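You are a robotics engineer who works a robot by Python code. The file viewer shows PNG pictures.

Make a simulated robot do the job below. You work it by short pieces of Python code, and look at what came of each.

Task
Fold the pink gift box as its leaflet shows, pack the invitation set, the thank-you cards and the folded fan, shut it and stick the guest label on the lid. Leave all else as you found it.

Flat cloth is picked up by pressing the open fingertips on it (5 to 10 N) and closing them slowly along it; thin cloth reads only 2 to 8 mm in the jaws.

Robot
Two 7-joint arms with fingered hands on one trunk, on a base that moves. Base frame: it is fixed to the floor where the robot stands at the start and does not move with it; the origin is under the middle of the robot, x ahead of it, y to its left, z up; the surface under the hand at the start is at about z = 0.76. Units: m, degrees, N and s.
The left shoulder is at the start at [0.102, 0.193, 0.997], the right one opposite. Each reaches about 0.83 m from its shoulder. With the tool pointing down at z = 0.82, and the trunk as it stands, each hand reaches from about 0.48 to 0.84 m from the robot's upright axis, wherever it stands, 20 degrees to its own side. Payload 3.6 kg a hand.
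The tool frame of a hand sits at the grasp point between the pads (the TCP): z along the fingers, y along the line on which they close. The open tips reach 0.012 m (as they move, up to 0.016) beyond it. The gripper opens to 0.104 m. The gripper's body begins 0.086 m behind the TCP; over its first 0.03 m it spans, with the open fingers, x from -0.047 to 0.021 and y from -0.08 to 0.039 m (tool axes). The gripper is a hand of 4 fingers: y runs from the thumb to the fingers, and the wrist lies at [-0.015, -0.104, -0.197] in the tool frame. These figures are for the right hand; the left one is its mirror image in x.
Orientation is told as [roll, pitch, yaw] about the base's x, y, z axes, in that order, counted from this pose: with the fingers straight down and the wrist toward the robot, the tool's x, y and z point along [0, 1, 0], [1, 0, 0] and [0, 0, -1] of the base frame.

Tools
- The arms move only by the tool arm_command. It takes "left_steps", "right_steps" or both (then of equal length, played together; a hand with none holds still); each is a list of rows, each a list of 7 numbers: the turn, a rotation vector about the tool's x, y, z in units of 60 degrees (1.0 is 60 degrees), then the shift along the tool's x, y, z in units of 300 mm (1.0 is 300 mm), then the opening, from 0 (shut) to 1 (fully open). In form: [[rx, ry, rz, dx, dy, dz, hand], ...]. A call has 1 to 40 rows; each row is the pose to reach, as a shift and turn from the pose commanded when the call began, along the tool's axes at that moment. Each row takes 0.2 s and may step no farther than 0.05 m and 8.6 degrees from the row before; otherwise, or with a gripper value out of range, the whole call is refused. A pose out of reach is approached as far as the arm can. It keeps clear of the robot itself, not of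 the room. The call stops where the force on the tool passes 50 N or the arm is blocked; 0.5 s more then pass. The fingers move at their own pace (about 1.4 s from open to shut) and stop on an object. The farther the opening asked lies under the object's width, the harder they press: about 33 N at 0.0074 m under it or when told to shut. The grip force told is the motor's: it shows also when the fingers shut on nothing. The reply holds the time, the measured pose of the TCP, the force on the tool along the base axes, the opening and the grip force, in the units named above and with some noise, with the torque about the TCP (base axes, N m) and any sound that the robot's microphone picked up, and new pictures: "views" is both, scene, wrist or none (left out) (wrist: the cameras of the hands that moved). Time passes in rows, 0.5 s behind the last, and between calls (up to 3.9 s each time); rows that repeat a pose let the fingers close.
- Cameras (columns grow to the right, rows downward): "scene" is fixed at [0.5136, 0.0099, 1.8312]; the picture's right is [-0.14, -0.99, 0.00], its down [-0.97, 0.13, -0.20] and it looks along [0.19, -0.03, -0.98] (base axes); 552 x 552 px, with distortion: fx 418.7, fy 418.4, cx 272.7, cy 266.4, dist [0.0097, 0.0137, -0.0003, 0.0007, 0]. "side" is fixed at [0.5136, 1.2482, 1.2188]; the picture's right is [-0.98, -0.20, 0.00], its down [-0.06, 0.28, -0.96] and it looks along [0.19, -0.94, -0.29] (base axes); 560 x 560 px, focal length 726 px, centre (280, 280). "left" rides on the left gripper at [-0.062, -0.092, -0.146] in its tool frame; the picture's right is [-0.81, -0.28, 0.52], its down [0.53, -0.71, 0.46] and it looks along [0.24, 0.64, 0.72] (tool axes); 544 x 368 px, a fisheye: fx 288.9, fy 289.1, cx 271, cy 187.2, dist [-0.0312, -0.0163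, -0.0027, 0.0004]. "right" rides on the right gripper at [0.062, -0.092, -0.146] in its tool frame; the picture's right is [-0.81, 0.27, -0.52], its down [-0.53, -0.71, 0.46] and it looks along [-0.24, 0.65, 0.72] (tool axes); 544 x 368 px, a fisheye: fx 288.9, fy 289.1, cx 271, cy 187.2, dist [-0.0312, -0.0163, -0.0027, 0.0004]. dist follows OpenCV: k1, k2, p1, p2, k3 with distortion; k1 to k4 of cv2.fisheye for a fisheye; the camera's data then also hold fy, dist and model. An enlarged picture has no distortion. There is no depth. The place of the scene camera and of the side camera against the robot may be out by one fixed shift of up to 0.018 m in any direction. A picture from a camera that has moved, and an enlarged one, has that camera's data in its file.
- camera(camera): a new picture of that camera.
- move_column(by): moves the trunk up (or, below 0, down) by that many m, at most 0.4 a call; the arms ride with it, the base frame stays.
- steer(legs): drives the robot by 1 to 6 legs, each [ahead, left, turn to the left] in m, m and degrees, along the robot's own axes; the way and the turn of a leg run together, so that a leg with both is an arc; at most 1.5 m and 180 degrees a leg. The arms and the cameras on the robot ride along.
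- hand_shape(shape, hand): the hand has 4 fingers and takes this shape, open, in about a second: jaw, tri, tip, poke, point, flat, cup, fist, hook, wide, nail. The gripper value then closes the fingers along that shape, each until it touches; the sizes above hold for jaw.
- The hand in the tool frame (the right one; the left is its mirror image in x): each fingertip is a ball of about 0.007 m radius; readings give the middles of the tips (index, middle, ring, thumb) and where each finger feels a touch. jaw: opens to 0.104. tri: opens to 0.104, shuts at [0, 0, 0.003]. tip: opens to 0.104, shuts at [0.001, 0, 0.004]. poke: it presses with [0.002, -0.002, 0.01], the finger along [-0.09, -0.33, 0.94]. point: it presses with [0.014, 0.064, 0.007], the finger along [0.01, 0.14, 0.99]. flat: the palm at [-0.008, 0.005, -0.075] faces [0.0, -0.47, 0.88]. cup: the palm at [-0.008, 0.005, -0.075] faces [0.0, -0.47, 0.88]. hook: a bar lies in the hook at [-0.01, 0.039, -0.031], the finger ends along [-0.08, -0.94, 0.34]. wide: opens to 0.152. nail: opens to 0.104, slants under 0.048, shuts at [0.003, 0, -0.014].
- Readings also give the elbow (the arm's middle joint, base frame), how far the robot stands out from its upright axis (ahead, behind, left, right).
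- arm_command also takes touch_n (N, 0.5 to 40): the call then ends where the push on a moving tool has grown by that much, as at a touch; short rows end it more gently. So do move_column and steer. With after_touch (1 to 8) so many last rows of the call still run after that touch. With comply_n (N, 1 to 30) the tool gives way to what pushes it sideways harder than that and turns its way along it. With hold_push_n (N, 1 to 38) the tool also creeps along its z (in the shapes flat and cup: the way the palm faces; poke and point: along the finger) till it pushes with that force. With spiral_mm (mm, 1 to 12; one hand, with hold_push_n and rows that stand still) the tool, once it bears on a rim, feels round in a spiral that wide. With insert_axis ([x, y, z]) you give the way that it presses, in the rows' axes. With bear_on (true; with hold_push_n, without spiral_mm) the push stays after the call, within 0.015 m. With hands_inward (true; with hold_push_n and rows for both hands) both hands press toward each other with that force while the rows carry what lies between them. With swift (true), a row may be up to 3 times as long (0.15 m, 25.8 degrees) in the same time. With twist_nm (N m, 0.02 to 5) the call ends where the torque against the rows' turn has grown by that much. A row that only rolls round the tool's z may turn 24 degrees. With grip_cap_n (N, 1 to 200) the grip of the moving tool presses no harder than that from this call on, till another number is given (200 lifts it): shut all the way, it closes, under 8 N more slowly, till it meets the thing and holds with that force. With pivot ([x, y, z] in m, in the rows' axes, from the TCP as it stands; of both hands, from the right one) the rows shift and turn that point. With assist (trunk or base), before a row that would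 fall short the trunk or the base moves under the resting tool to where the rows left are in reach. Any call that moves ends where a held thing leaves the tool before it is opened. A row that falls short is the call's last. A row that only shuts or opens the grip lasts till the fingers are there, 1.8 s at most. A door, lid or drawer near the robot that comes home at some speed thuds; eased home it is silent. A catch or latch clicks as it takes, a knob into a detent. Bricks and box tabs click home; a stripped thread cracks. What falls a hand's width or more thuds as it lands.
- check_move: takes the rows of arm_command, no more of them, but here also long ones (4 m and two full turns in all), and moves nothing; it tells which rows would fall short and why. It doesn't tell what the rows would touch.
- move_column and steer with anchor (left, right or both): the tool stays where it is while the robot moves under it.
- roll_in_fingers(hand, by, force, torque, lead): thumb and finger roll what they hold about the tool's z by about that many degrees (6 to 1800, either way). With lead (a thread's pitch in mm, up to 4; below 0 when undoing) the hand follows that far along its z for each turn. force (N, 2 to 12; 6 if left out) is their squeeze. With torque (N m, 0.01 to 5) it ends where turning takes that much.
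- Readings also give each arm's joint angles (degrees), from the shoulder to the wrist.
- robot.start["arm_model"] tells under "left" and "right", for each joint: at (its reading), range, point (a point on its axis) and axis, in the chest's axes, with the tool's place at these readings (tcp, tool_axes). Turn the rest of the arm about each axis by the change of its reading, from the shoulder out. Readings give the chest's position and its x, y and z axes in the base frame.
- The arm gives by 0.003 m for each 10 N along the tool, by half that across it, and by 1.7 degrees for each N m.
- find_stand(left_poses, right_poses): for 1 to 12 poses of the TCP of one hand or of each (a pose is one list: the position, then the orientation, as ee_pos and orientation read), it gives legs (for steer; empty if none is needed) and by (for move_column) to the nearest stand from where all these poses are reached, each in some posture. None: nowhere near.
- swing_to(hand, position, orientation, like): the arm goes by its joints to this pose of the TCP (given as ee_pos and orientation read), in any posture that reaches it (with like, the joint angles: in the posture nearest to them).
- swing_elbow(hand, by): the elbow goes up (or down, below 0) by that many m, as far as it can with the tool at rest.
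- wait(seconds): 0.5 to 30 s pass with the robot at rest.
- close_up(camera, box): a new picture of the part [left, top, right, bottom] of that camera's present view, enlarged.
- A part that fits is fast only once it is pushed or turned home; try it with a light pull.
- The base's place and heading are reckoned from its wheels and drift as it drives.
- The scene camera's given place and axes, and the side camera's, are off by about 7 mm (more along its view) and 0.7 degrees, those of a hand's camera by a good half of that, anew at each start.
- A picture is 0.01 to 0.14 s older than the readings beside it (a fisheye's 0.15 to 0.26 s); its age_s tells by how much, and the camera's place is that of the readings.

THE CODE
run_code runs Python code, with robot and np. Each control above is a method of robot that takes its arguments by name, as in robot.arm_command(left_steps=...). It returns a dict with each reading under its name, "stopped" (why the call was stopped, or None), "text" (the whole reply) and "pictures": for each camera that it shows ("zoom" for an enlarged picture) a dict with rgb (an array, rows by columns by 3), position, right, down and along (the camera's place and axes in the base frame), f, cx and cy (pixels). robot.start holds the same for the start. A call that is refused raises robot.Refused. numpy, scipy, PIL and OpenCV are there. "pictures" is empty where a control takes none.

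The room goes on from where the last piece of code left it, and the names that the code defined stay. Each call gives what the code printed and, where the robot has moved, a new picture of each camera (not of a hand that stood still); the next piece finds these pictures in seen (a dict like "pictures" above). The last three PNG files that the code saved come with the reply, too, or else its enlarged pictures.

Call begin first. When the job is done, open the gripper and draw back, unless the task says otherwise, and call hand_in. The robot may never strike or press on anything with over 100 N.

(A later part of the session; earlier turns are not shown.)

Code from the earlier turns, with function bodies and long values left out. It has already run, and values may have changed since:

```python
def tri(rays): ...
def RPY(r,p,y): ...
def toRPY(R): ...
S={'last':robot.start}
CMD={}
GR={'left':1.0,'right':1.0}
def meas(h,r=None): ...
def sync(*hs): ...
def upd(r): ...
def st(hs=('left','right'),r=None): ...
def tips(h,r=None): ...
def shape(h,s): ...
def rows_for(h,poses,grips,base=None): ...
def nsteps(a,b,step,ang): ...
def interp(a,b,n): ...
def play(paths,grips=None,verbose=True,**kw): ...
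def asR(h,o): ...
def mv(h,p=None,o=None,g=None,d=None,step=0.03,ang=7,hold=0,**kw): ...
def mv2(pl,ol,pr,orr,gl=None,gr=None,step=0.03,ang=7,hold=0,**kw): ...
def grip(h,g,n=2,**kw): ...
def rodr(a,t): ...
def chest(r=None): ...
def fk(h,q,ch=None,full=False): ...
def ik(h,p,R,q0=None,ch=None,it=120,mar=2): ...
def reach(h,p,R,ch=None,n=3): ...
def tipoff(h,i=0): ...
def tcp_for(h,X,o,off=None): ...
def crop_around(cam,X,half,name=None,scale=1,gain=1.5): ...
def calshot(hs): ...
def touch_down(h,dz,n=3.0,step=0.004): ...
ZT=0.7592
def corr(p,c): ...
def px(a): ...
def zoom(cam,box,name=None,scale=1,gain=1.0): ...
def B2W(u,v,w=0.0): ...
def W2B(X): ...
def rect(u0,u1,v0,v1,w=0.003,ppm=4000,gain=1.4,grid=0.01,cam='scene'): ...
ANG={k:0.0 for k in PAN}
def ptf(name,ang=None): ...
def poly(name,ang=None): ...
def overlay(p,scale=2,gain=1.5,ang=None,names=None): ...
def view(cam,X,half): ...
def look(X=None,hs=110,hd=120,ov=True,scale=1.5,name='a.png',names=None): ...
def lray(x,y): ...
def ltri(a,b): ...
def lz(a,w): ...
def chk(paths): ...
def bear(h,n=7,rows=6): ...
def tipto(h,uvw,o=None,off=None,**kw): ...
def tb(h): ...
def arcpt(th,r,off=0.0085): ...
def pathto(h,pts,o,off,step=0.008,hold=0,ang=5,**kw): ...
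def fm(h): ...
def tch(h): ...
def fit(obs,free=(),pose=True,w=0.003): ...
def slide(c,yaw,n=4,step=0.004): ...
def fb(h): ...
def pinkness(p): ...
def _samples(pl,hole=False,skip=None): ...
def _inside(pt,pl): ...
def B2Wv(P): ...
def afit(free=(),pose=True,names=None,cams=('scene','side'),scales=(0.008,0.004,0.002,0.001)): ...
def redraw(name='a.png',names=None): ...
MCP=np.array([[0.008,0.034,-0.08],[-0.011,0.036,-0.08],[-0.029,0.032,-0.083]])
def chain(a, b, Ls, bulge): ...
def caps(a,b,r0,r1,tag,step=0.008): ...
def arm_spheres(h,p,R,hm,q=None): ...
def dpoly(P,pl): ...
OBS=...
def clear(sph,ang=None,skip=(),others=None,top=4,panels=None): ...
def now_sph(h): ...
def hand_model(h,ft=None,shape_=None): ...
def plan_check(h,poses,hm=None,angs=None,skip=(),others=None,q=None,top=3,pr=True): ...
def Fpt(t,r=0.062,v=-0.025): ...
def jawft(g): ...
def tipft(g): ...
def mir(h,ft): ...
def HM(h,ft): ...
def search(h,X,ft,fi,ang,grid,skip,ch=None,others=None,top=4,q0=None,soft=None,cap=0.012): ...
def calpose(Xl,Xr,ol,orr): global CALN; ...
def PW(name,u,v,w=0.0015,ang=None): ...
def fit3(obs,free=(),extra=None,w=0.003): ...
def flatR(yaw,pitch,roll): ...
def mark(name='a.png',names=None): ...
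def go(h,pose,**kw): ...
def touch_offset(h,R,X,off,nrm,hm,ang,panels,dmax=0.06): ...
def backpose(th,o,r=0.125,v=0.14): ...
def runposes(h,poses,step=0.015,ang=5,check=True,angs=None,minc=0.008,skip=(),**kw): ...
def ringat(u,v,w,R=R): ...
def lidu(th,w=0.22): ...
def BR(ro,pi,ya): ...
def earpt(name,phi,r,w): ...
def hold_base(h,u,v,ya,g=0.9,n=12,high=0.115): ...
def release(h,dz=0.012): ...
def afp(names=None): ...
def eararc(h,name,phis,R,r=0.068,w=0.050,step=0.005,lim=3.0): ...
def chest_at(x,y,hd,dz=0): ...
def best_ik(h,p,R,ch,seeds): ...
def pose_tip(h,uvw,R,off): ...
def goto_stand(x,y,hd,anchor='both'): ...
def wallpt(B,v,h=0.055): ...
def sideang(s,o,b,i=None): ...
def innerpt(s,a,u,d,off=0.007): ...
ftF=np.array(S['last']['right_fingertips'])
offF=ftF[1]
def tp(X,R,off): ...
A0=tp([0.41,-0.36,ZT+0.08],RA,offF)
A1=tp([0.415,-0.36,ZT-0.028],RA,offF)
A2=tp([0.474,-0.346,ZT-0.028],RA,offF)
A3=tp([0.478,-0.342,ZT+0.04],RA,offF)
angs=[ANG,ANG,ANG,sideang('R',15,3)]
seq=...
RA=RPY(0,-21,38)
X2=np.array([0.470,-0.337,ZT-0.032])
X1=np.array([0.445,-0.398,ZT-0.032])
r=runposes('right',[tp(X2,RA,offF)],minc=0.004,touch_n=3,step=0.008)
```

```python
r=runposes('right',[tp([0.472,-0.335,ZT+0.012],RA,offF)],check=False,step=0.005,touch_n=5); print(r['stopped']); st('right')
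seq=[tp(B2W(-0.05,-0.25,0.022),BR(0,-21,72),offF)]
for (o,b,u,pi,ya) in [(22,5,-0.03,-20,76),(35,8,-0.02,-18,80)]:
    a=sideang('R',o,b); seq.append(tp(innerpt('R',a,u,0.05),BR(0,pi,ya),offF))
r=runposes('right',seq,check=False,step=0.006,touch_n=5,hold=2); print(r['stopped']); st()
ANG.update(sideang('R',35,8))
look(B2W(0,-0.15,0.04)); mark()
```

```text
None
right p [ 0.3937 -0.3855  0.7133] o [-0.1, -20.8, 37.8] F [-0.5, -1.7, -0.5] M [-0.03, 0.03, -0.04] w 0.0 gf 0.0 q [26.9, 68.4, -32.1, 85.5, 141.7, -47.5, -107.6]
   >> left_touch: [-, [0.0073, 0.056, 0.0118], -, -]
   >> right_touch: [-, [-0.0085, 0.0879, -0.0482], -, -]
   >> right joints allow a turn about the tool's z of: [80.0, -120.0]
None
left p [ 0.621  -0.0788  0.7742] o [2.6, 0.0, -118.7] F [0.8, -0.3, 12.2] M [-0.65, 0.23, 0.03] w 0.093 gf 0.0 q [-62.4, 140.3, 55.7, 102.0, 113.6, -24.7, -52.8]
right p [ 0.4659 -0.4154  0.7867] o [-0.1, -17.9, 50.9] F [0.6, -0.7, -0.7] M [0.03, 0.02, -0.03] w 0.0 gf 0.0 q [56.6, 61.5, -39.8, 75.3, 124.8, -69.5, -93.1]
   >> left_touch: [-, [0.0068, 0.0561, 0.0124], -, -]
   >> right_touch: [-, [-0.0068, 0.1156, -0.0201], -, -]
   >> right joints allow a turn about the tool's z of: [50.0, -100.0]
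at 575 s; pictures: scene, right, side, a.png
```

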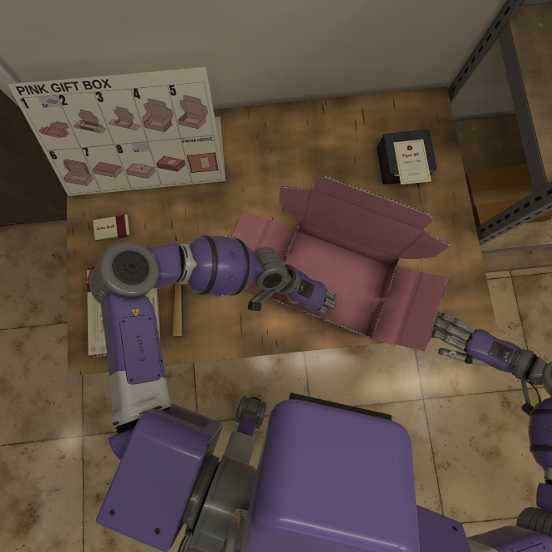

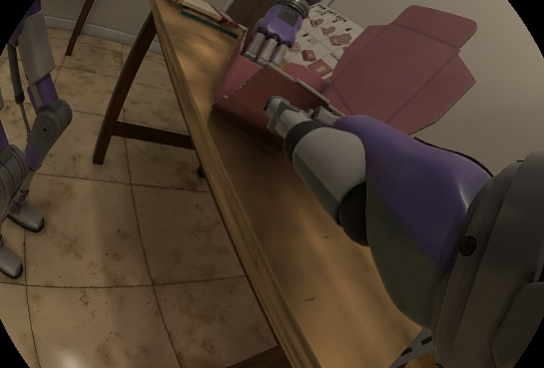

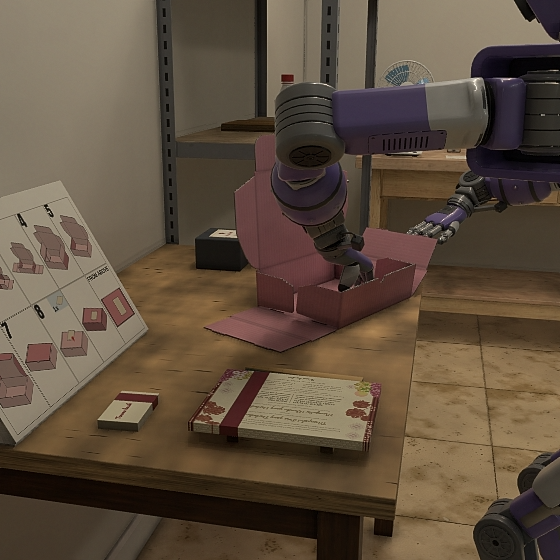

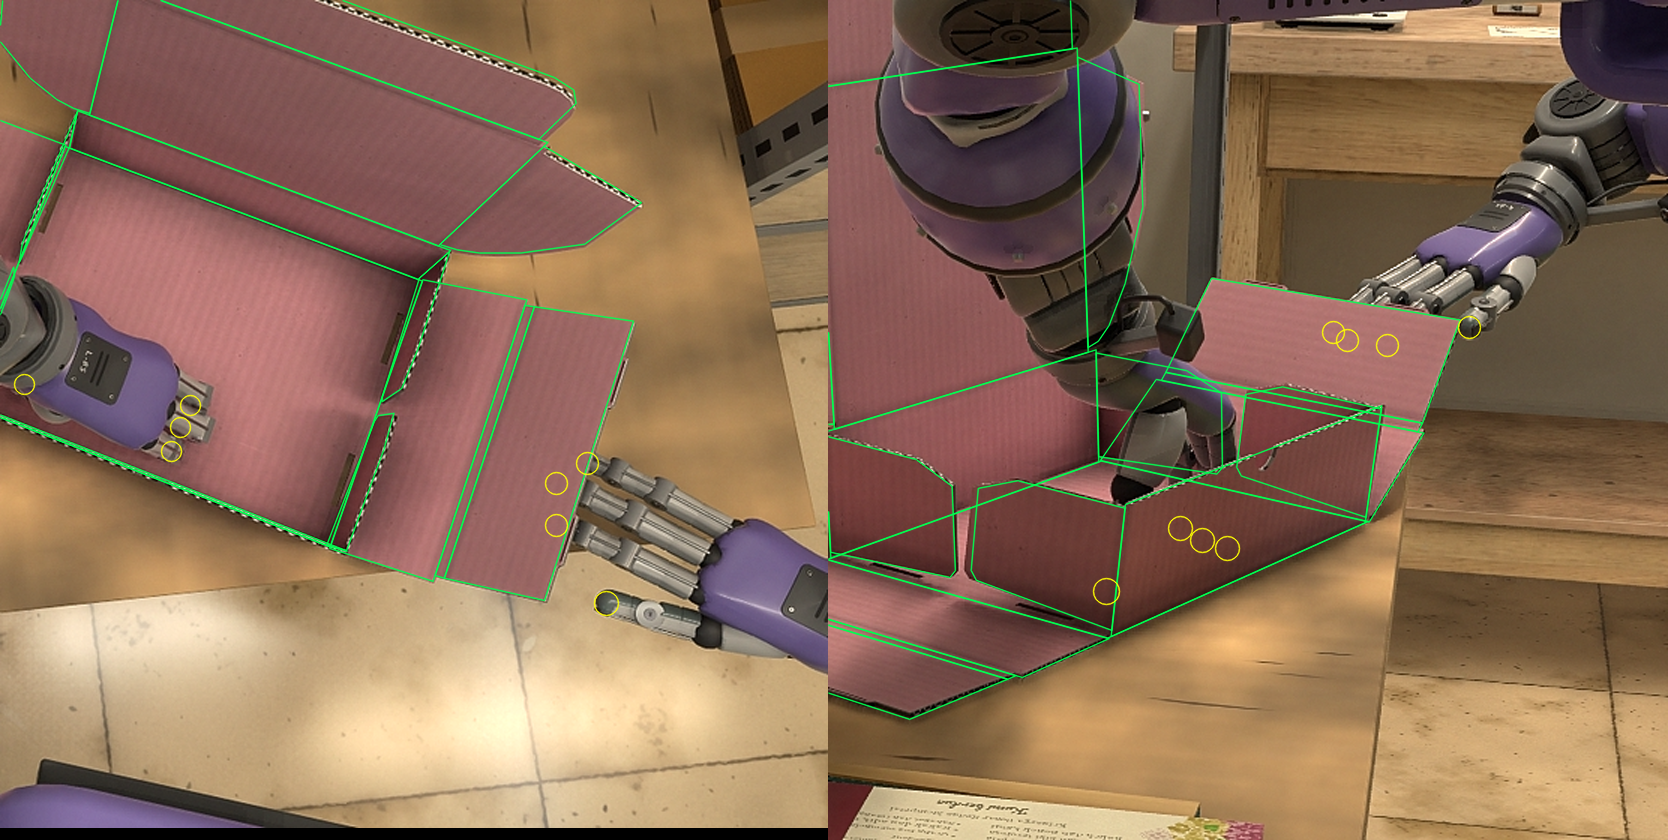

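```python
def sidepath(s,lst,off,d=0.05):
    sg=1 if s=='R' else -1
    return [tp(innerpt(s,sideang(s,o,b),u,d),BR(0,pi,sg*ya),off) for (o,b,u,pi,ya) in lst]
seq=sidepath('R',[(48,9,-0.015,-15,83),(60,10,-0.01,-12,85),(75,10,-0.01,-11,85),(88,11,-0.01,-10,85)],offF)
r=runposes('right',seq,check=False,step=0.006,touch_n=5,hold=2); print(r['stopped']); st()
ANG.update(sideang('R',88,11))
look(B2W(0,-0.12,0.04)); mark()
```

```text
None
left p [ 0.6208 -0.0787  0.7742] o [2.6, 0.0, -118.7] F [-0.3, -1.1, 12.7] M [-0.65, 0.24, 0.0] w 0.0929 gf 0.2 q [-62.9, 140.3, 55.8, 101.7, 113.7, -24.6, -53.1]
right p [ 0.5287 -0.3321  0.8553] o [0.2, -10.3, 55.9] F [-1.4, -1.1, 0.8] M [0.06, -0.02, -0.02] w 0.0 gf 0.0 q [70.2, 57.6, -46.5, 93.8, 108.6, -67.8, -65.6]
   >> left_touch: [-, [0.0064, 0.0566, 0.0123], -, -]
   >> right_touch: [-, [-0.0067, 0.1141, -0.0181], -, -]
   >> right joints allow a turn about the tool's z of: [200.0, -130.0]
at 581 s; pictures: scene, right, side, a.png
```

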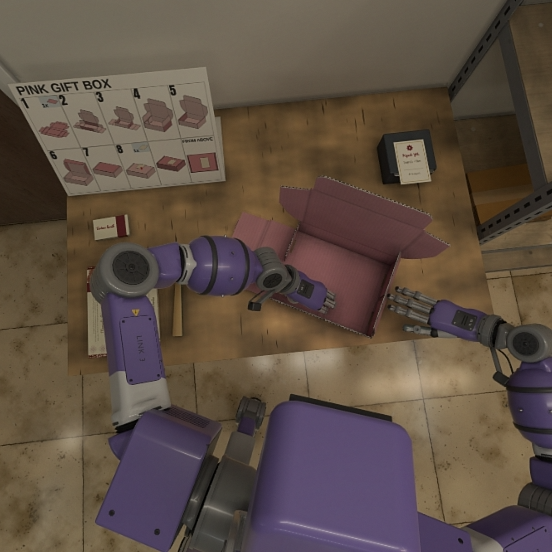

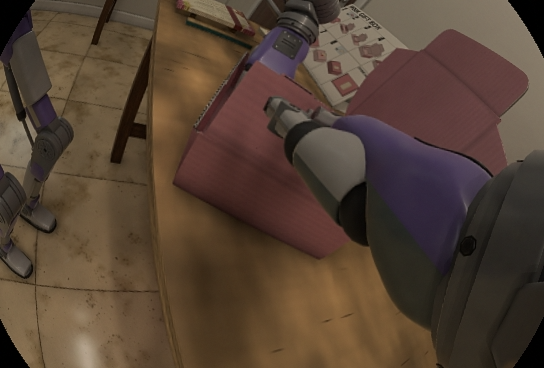

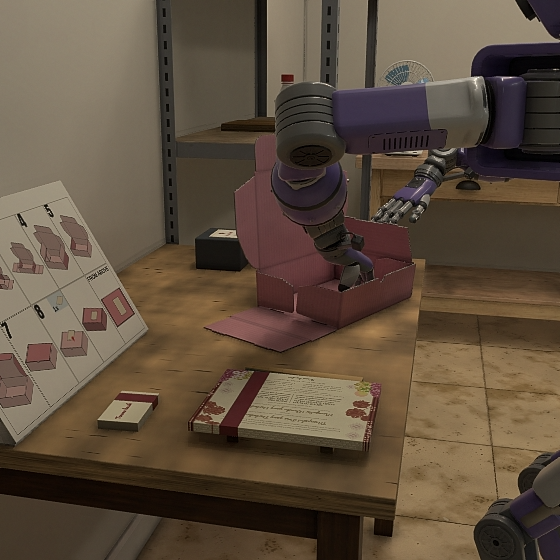

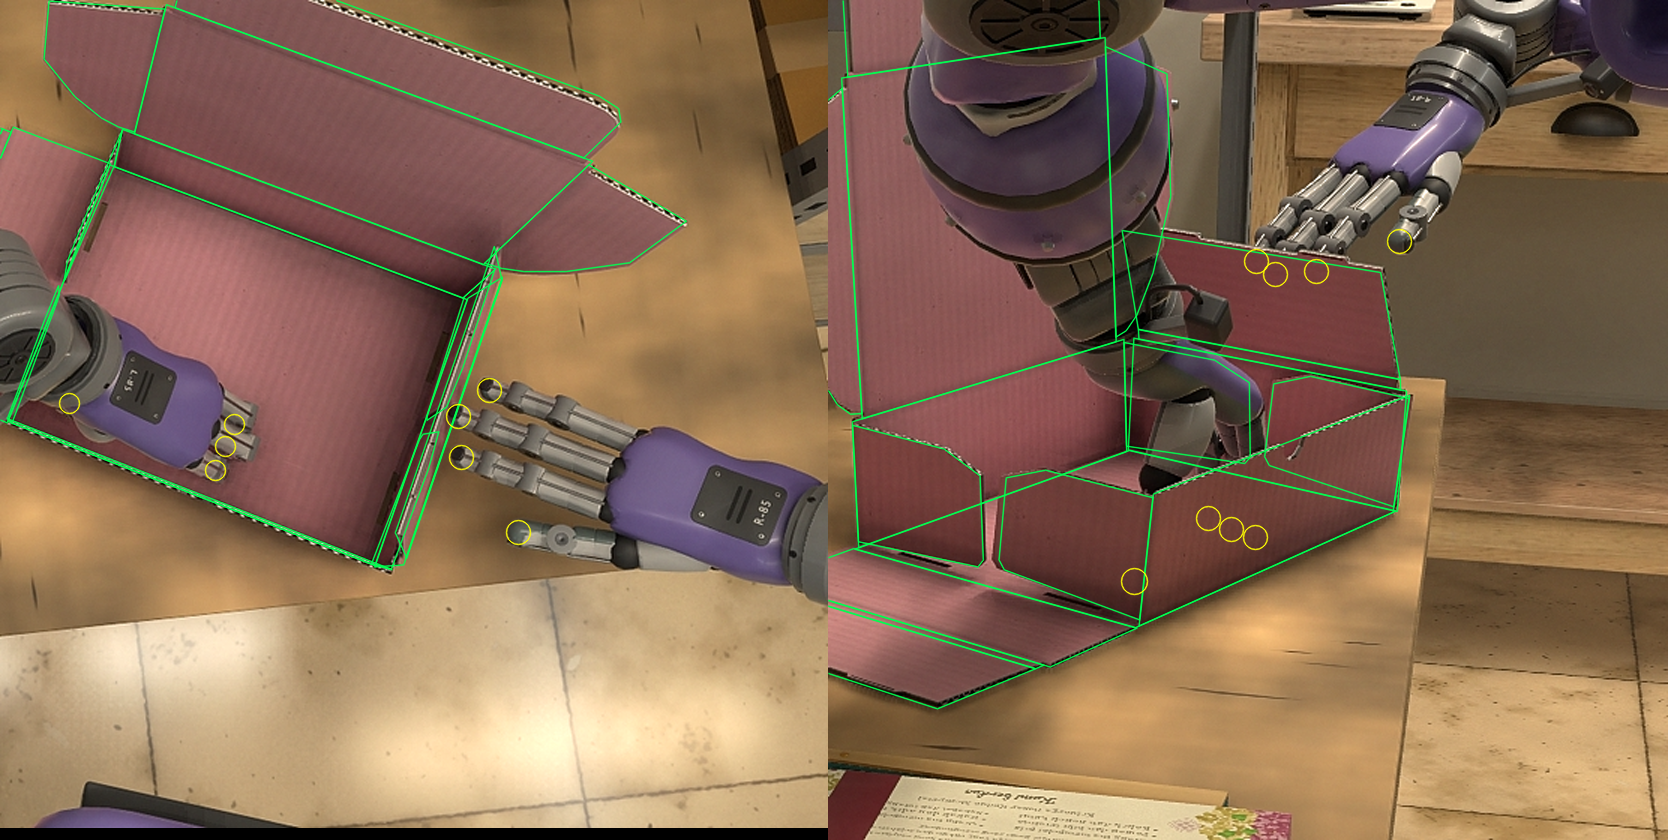

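```python
lst=[(90,18,-0.005,-5,87),(90,26,-0.005,0,88),(90,34,-0.005,8,88),(90,42,-0.005,15,88),(90,50,-0.005,22,88)]
seq=sidepath('R',lst,offF)
plan_check('right',seq,angs=[sideang('R',o,b) for o,b,*_ in lst],skip=[('middle2','iR')],others=now_sph('left'))
r=runposes('right',seq,check=False,step=0.005,touch_n=7,hold=2); print(r['stopped']); st()
ANG.update(sideang('R',90,50))
look(B2W(0,-0.12,0.04)); mark()
```

```text
0 ik0.0000 [ 76.  54. -50.  94. 102. -71. -60.] [(0.0098, 'index2', 'iR'), (0.0418, 'middle2', 'bR'), (0.0483, 'middle2', 'oR')]
1 ik0.0000 [ 79.  51. -53.  95.  97. -73. -55.] [(0.0095, 'index2', 'iR'), (0.0401, 'ring2', 'bR'), (0.0467, 'ring2', 'oR')]
2 ik0.0000 [ 84.  49. -57.  97.  89. -77. -47.] [(0.0088, 'ring2', 'iR'), (0.0385, 'ring2', 'bR'), (0.045, 'ring2', 'oR')]
3 ik0.0000 [ 87.  45. -61.  98.  84. -82. -42.] [(0.0076, 'ring2', 'iR'), (0.0369, 'ring2', 'bR'), (0.0431, 'ring2', 'oR')]
4 ik0.0000 [ 90.  42. -64.  98.  79. -86. -37.] [(0.0063, 'ring2', 'iR'), (0.0348, 'middle1', 'bR'), (0.0411, 'index2', 'eFR')]
None
left p [ 0.621  -0.0786  0.774 ] o [2.6, 0.0, -118.7] F [0.1, -2.3, 11.7] M [-0.62, 0.2, 0.01] w 0.0932 gf 0.1 q [-62.3, 140.2, 55.6, 102.1, 113.6, -24.6, -52.7]
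right p [ 0.5582 -0.2999  0.8629] o [-0.1, 21.3, 59.2] F [0.1, 0.0, 2.7] M [0.23, -0.18, -0.08] w 0.0 gf 0.0 q [90.6, 42.4, -64.2, 97.9, 79.9, -85.7, -37.5]
   >> left_touch: [-, [0.0061, 0.0562, 0.0112], -, -]
   >> right_touch: [-, [-0.0091, 0.1088, -0.0158], -, -]
   >> right joints allow a turn about the tool's z of: [100.0, -140.0]
at 585 s; pictures: scene, right, side, a.png
```

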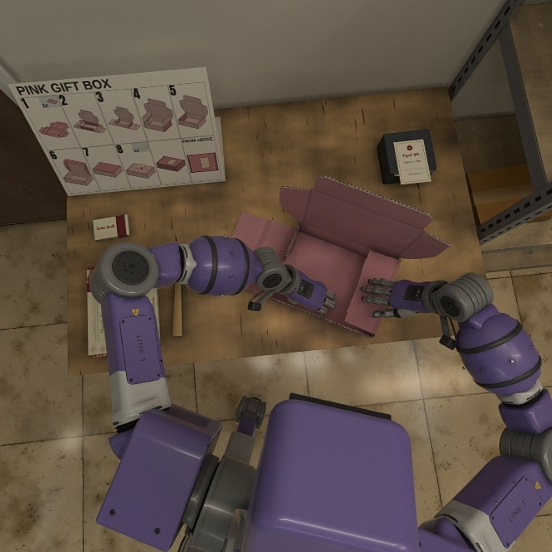

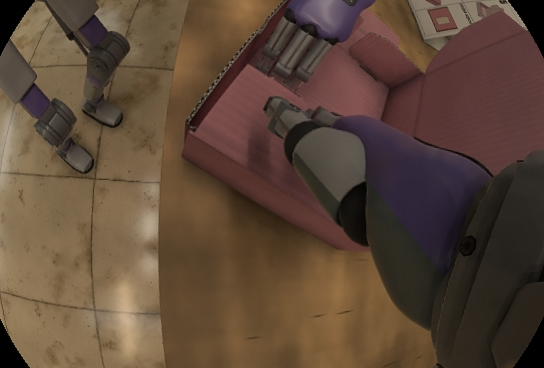

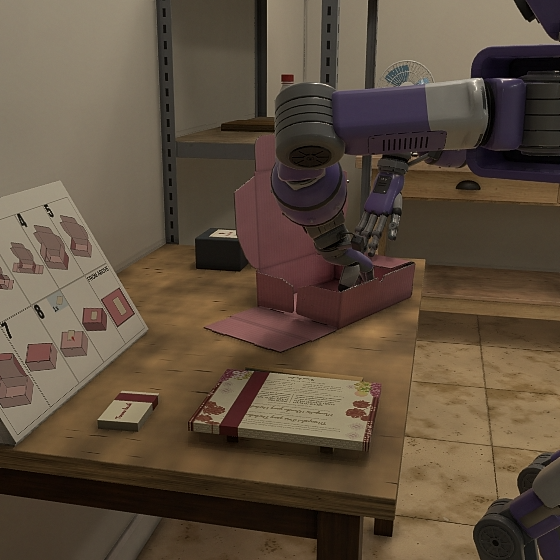

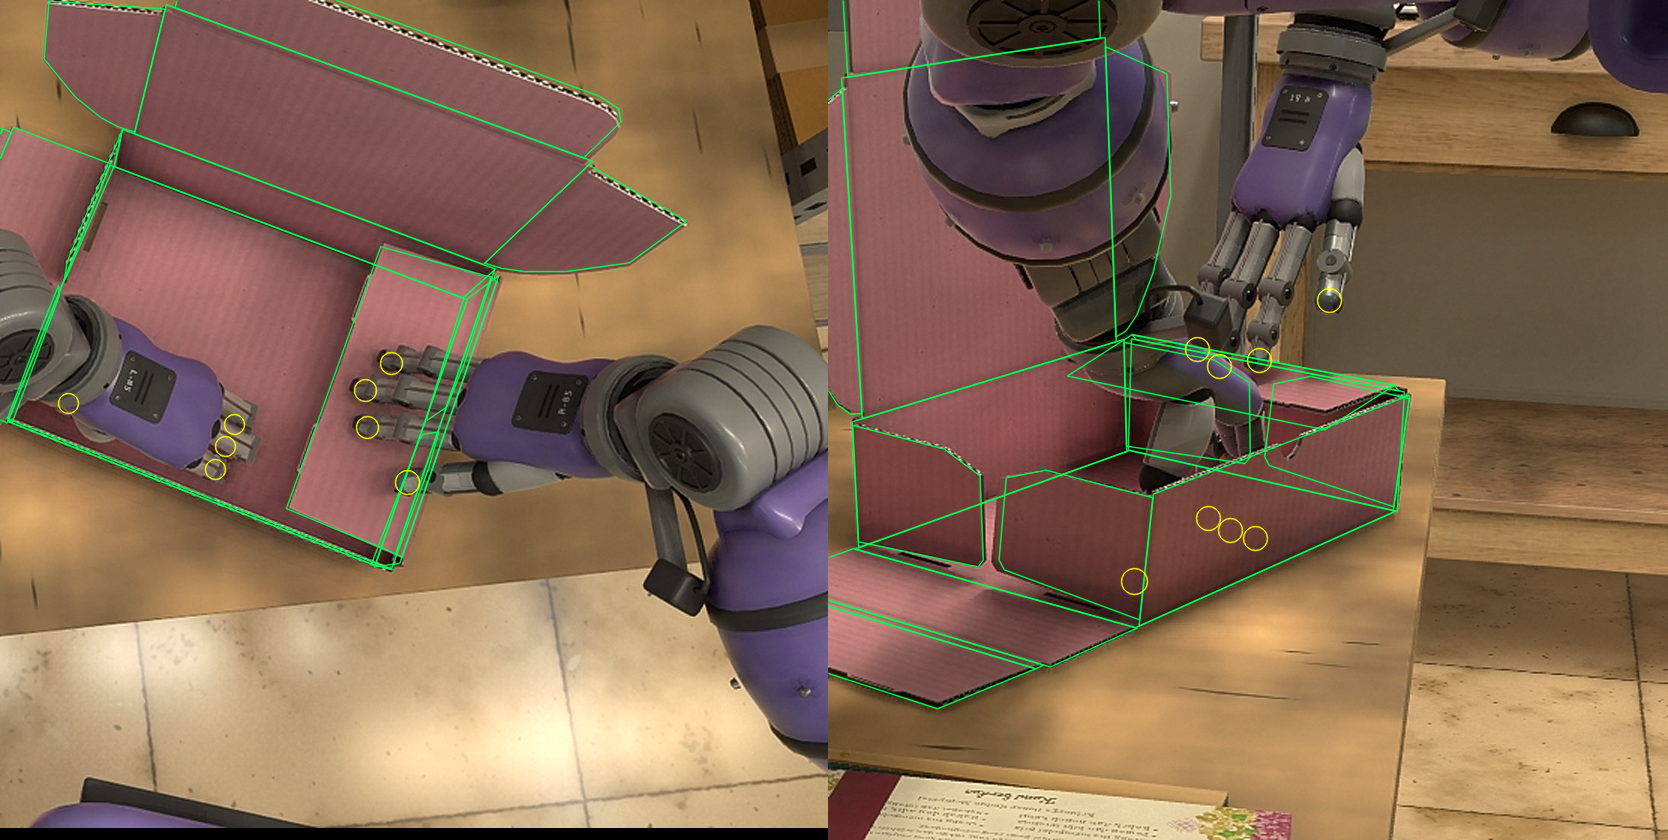

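```python
lst=[(90,56,-0.005,27,88),(90,62,-0.005,32,88)]
seq=sidepath('R',lst,offF)
plan_check('right',seq,angs=[sideang('R',o,b) for o,b,*_ in lst],skip=[('middle2','iR')],others=now_sph('left'))
r=runposes('right',seq,check=False,step=0.004,touch_n=5,hold=2); print(r['stopped']); st('right')
ANG.update(sideang('R',90,62))
look(B2W(0,-0.12,0.04),name='b.png')
lst=[(90,50,-0.005,22,88),(90,42,-0.005,15,88),(88,36,-0.005,8,88),(80,30,-0.005,0,88),(70,26,-0.005,-6,88),(60,23,-0.005,-10,88),(48,18,-0.005,-14,88)]
r=runposes('right',sidepath('R',lst,offF),check=False,step=0.008,hold=2); st('right')
ANG.update(sideang('R',58,23))
look(B2W(0,-0.12,0.04)); mark()
```

```text
0 ik0.0000 [ 92.  40. -67.  97.  76. -89. -35.] [(0.0051, 'ring2', 'iR'), (0.033, 'middle1', 'bR'), (0.039, 'ring2', 'eBR')]
1 ik0.0000 [ 94.  37. -70.  96.  74. -92. -32.] [(0.0039, 'ring2', 'iR'), (0.0278, 'thumb2', 'bR'), (0.0335, 'thumb2', 'eFR')]
None
right p [ 0.56   -0.2964  0.8601] o [0.2, 31.1, 59.1] F [0.6, 1.9, 3.3] M [0.31, -0.24, 0.02] w 0.0 gf 0.0 q [93.9, 37.2, -68.9, 96.2, 74.1, -92.4, -32.5]
   >> left_touch: [-, [0.0071, 0.0561, 0.0107], -, -]
   >> right_touch: [-, [-0.0102, 0.1076, -0.0145], -, -]
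   >> right joints allow a turn about the tool's z of: [90.0, -140.0]
right p [ 0.5022 -0.3983  0.8269] o [0.2, -14.2, 59.1] F [-0.4, 0.3, 0.7] M [-0.03, -0.01, -0.02] w 0.0 gf 0.1 q [68.7, 56.9, -44.2, 75.8, 117.1, -77.2, -86.1]
   >> left_touch: [-, [0.0068, 0.0565, 0.0124], -, -]
   >> right joints allow a turn about the tool's z of: [60.0, -100.0]
at 591 s; pictures: scene, right, side, b.png, a.png
```

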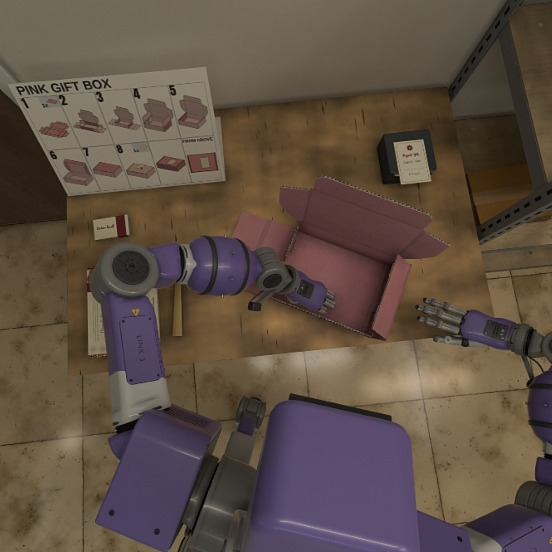

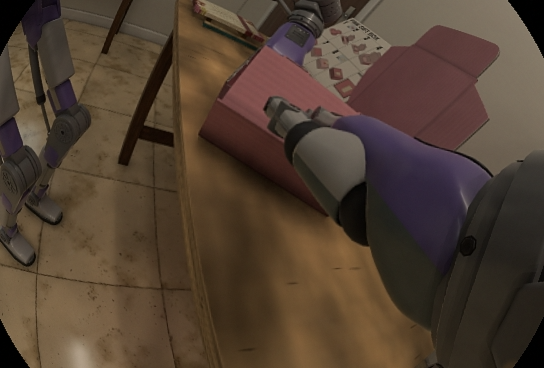

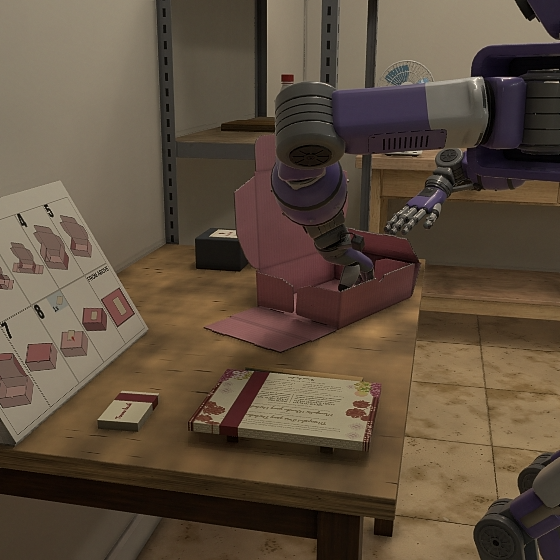

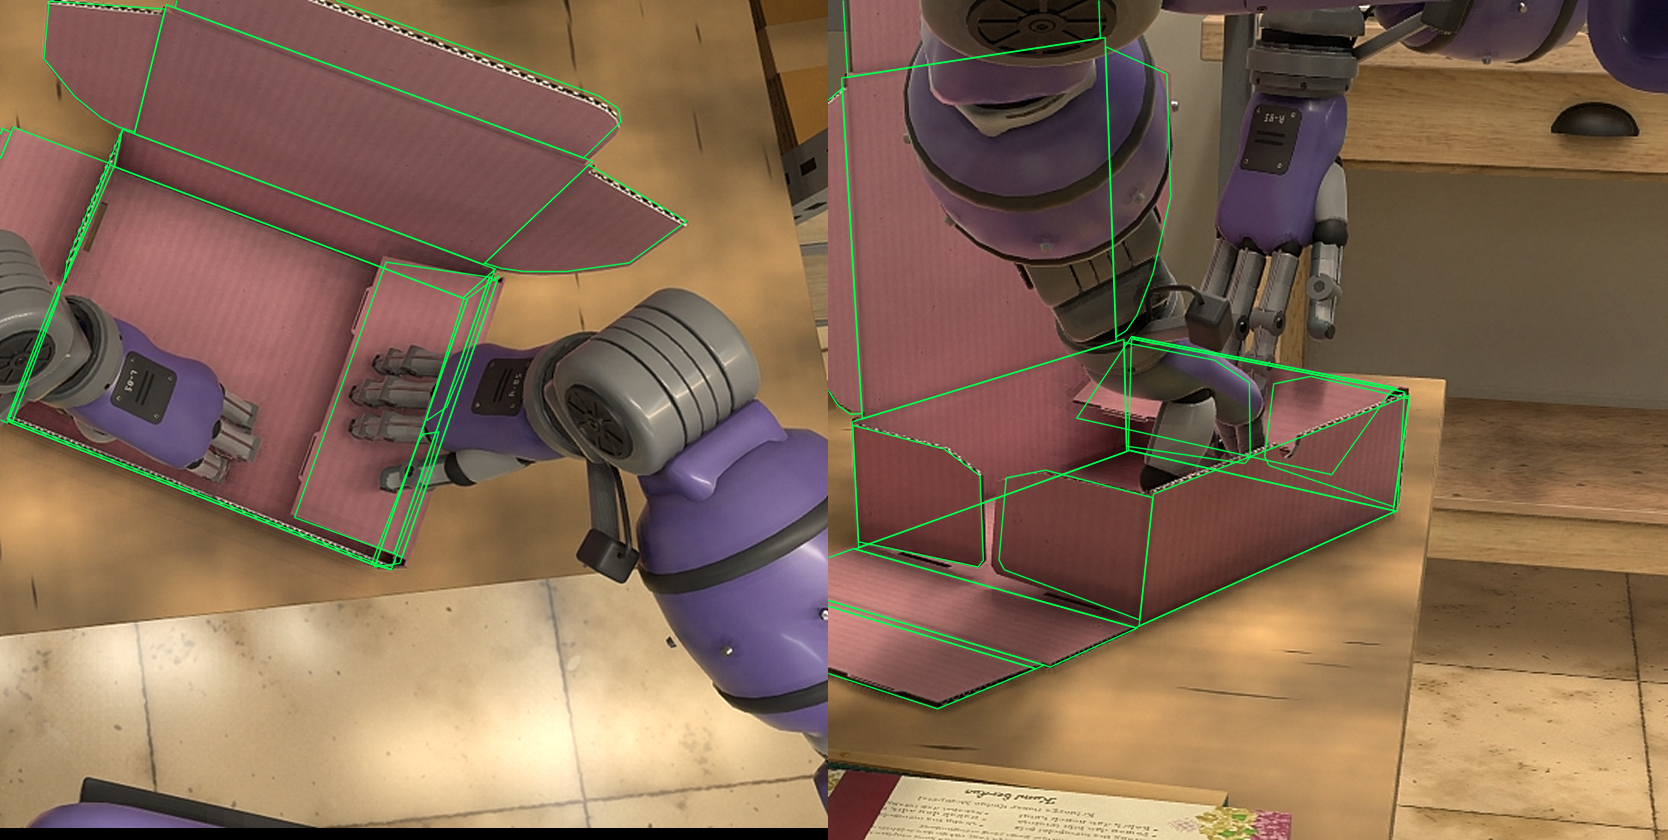

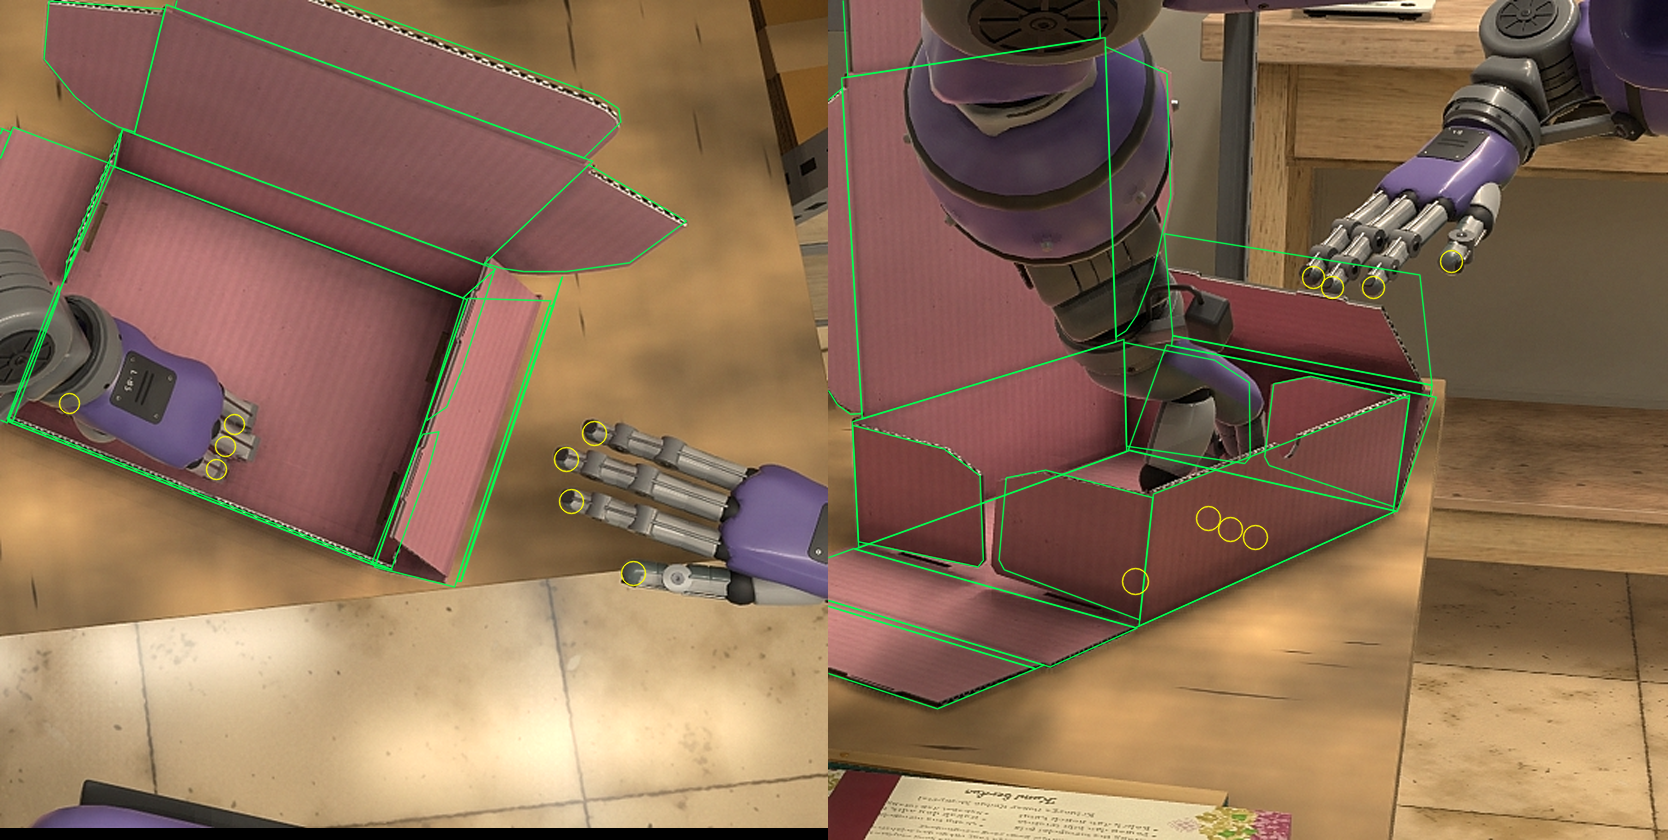

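```python
ANG['oR']=65;ANG['bR']=35;ANG['iR']=35
fit([('iR',-0.091,-0.283,(394,535)),('iR',-0.091,-0.283,(1383,306)),('iR',0.091,-0.283,(489,258)),('iR',-0.094,-0.2113,(446,578)),('iR',0.094,-0.2113,(540,299))],free=('oR','bR','iR'),pose=False,w=0.0015)
redraw()
def pinchpose(s,o,b,d,u,T=None,pitch=None,g=None,press=0.0):
    """finger on inner panel at d; thumb at T=(|v|,w) or given pitch and g"""
    sg=1 if s=='L' else -1; h='left' if s=='L' else 'right'
    a=sideang(s,o,b); Fw=innerpt(s,a,u,d,0.007-press); Fb=W2B(Fw)
    if T is not None:
        dv=T[0]-sg*Fb[1]; dw=Fb[2]-T[1]
        pitch=-np.degrees(np.arctan2(dw,dv)); g=(np.hypot(dv,dw)/2-0.0075)/0.052
    R=BR(0,pitch,-sg*90); off=mir(h,jawft(g))[0].copy(); off[0]=0
    return (Fw-R@off,R),g,pitch,a
def show_plan(s,plan,skip):
    h='left' if s=='L' else 'right'; q=np.array(S['last'][h+'_joint angles']); oth=now_sph('left' if h=='right' else 'right')
    for (pose,g,pitch,a) in plan:
        q,e=ik(h,*pose,q)
        c=clear(arm_spheres(h,*pose,HM(h,jawft(g)),q),a,skip,oth,3)
        print('o%d b%d g%.2f pi%.0f'%(a['o'+s],a['b'+s],g,pitch),W2B(pose[0]).round(3),'ik%.4f'%e,q.round(0),c)
T=(0.1402,0.048)
plan=[pinchpose('R',60,28,0.05,0,pitch=-30,g=0.85),pinchpose('R',67,35,0.05,0,pitch=-30,g=0.85),pinchpose('R',78,40,0.05,0,pitch=-29,g=0.8),pinchpose('R',90,45,0.05,0,T=(0.144,0.048))]
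plan+=[pinchpose('R',90,b,d,0,T=(0.1402,w)) for b,d,w in [(52,0.05,0.048),(60,0.049,0.047),(68,0.047,0.046),(76,0.045,0.044),(83,0.043,0.041),(90,0.04,0.038)]]
show_plan('R',plan,[('index2','iR'),('middle2','iR'),('ring2','iR'),('thumb2','oR')])
```

```text
BOX {'c': array([ 0.6633, -0.1505]), 'yaw': -28.875} {'oR': 64.8, 'bR': 37.1, 'iR': 30.4} res mm [1.2 0.9 1.2 2.1 0.8]
o60 b28 g0.85 pi-30 [ 0.    -0.2    0.097] ik0.0000 [ 69.  47. -42.  73. 125. -76. -87.] [(0.0078, 'middle1', 'iR'), (0.0415, 'middle2', 'bR'), (0.0478, 'middle2', 'oR')]
o67 b35 g0.85 pi-30 [ 0.    -0.174  0.092] ik0.0000 [ 69.  45. -43.  76. 123. -73. -85.] [(0.0123, 'middle1', 'iR'), (0.0385, 'ring2', 'eBR'), (0.041, 'index2', 'eFR')]
o78 b40 g0.80 pi-29 [ 0.    -0.145  0.084] ik0.0000 [ 69.  43. -45.  78. 120. -69. -82.] [(0.0146, 'middle1', 'iR'), (0.0341, 'thumb2', 'bR'), (0.0382, 'ring2', 'eBR')]
o90 b45 g0.61 pi-31 [ 0.    -0.112  0.071] ik0.0000 [ 68.  39. -46.  77. 119. -66. -83.] [(0.0077, 'thumb2', 'eBR'), (0.0082, 'thumb2', 'eFR'), (0.0156, 'middle1', 'iR')]
o90 b52 g0.53 pi-23 [-0.    -0.109  0.064] ik0.0000 [ 72.  40. -51.  80. 112. -64. -75.] [(0.0043, 'thumb2', 'eBR'), (0.0049, 'thumb2', 'eFR'), (0.0138, 'thumb1', 'oR')]
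o90 b60 g0.46 pi-13 [-0.    -0.11   0.057] ik0.0001 [ 77.  40. -57.  84. 103. -63. -66.] [(0.0041, 'thumb2', 'eBR'), (0.0047, 'thumb2', 'eFR'), (0.0118, 'thumb1', 'oR')]
o90 b68 g0.37 pi-3 [-0.    -0.114  0.051] ik0.0000 [ 81.  39. -62.  86.  95. -65. -57.] [(0.004, 'thumb2', 'eBR'), (0.0045, 'thumb2', 'eFR'), (0.0098, 'thumb1', 'oR')]
o90 b76 g0.28 pi5 [-0.    -0.118  0.045] ik0.0000 [ 85.  38. -66.  87.  88. -68. -51.] [(0.0038, 'thumb2', 'eBR'), (0.0043, 'thumb2', 'eFR'), (0.0079, 'thumb1', 'oR')]
o90 b83 g0.19 pi9 [-0.    -0.123  0.041] ik0.0000 [ 86.  37. -68.  87.  85. -69. -48.] [(0.0036, 'thumb2', 'eBR'), (0.0041, 'thumb2', 'eFR'), (0.0067, 'thumb1', 'oR')]
o90 b90 g0.09 pi8 [ 0.    -0.128  0.039] ik0.0001 [ 85.  38. -68.  86.  86. -69. -49.] [(0.0035, 'thumb2', 'eBR'), (0.0039, 'thumb2', 'eFR'), (0.0065, 'middle2', 'oR')]
at 591 s; pictures: a.png
```

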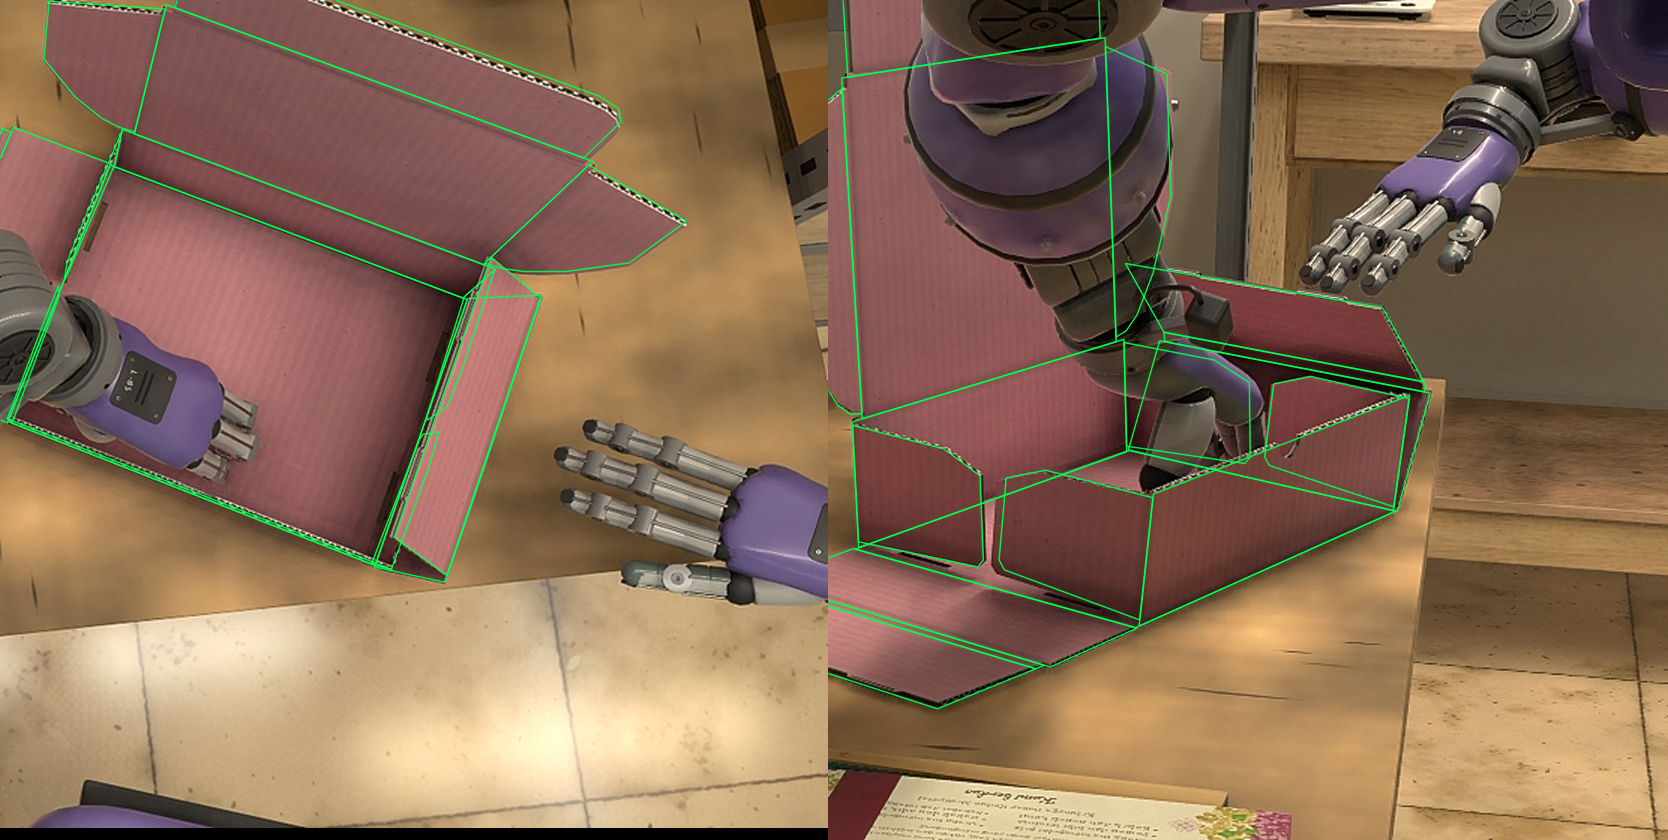

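```python
shape('right','jaw')
runposes('right',[plan[0][0]],g=0.85,hold=2,minc=0.004)
def runplan(h,items,step=0.005,hold=2,**kw):
    cur=CMD[h]; g0=GR[h]; P=[];G=[]
    for pose,g,*_ in items:
        n=max(nsteps(cur,pose,step,4),1); P+=interp(cur,pose,n); G+=list(np.linspace(g0,g,n+1)[1:]); cur=pose; g0=g
    P+=[cur]*hold; G+=[g0]*hold
    r=play({h:P},{h:[float(x) for x in G]},verbose=False,**kw); print('stopped:',r['stopped'],[l for l in r['text'].split('\n') if 'sound' in l or 'heard' in l]); return r
r=runplan('right',plan[1:4],touch_n=7); st(); print(tb('right'))
ANG.update(sideang('R',90,45))
look(B2W(0,-0.12,0.04)); mark()
```

```text
right min clearance (0.0131, 'middle2', 'iR', 6, 7)
stopped: None []
left p [ 0.6206 -0.0786  0.774 ] o [2.6, 0.1, -118.6] F [-0.1, -0.3, 12.6] M [-0.66, 0.25, 0.06] w 0.093 gf 0.0 q [-62.4, 140.3, 55.5, 102.1, 113.5, -24.5, -52.5]
right p [ 0.6089 -0.2484  0.8285] o [0.0, -30.7, 61.2] F [0.1, -1.1, 0.8] M [0.01, -0.02, 0.02] w 0.0625 gf 0.0 q [68.6, 39.6, -46.7, 77.1, 120.3, -65.9, -82.9]
   >> left_touch: [-, [0.0063, 0.0559, 0.0123], -, -]
   >> right_touch: [-, [-0.0109, 0.0381, 0.0118], -, -]
   >> right joints allow a turn about the tool's z of: [40.0, -110.0]
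[[-0.0065 -0.076   0.0852]
 [ 0.0103 -0.0763  0.086 ]
 [ 0.0263 -0.0777  0.0901]
 [-0.0001 -0.1448  0.0469]]
at 598 s; pictures: scene, right, side, a.png
```

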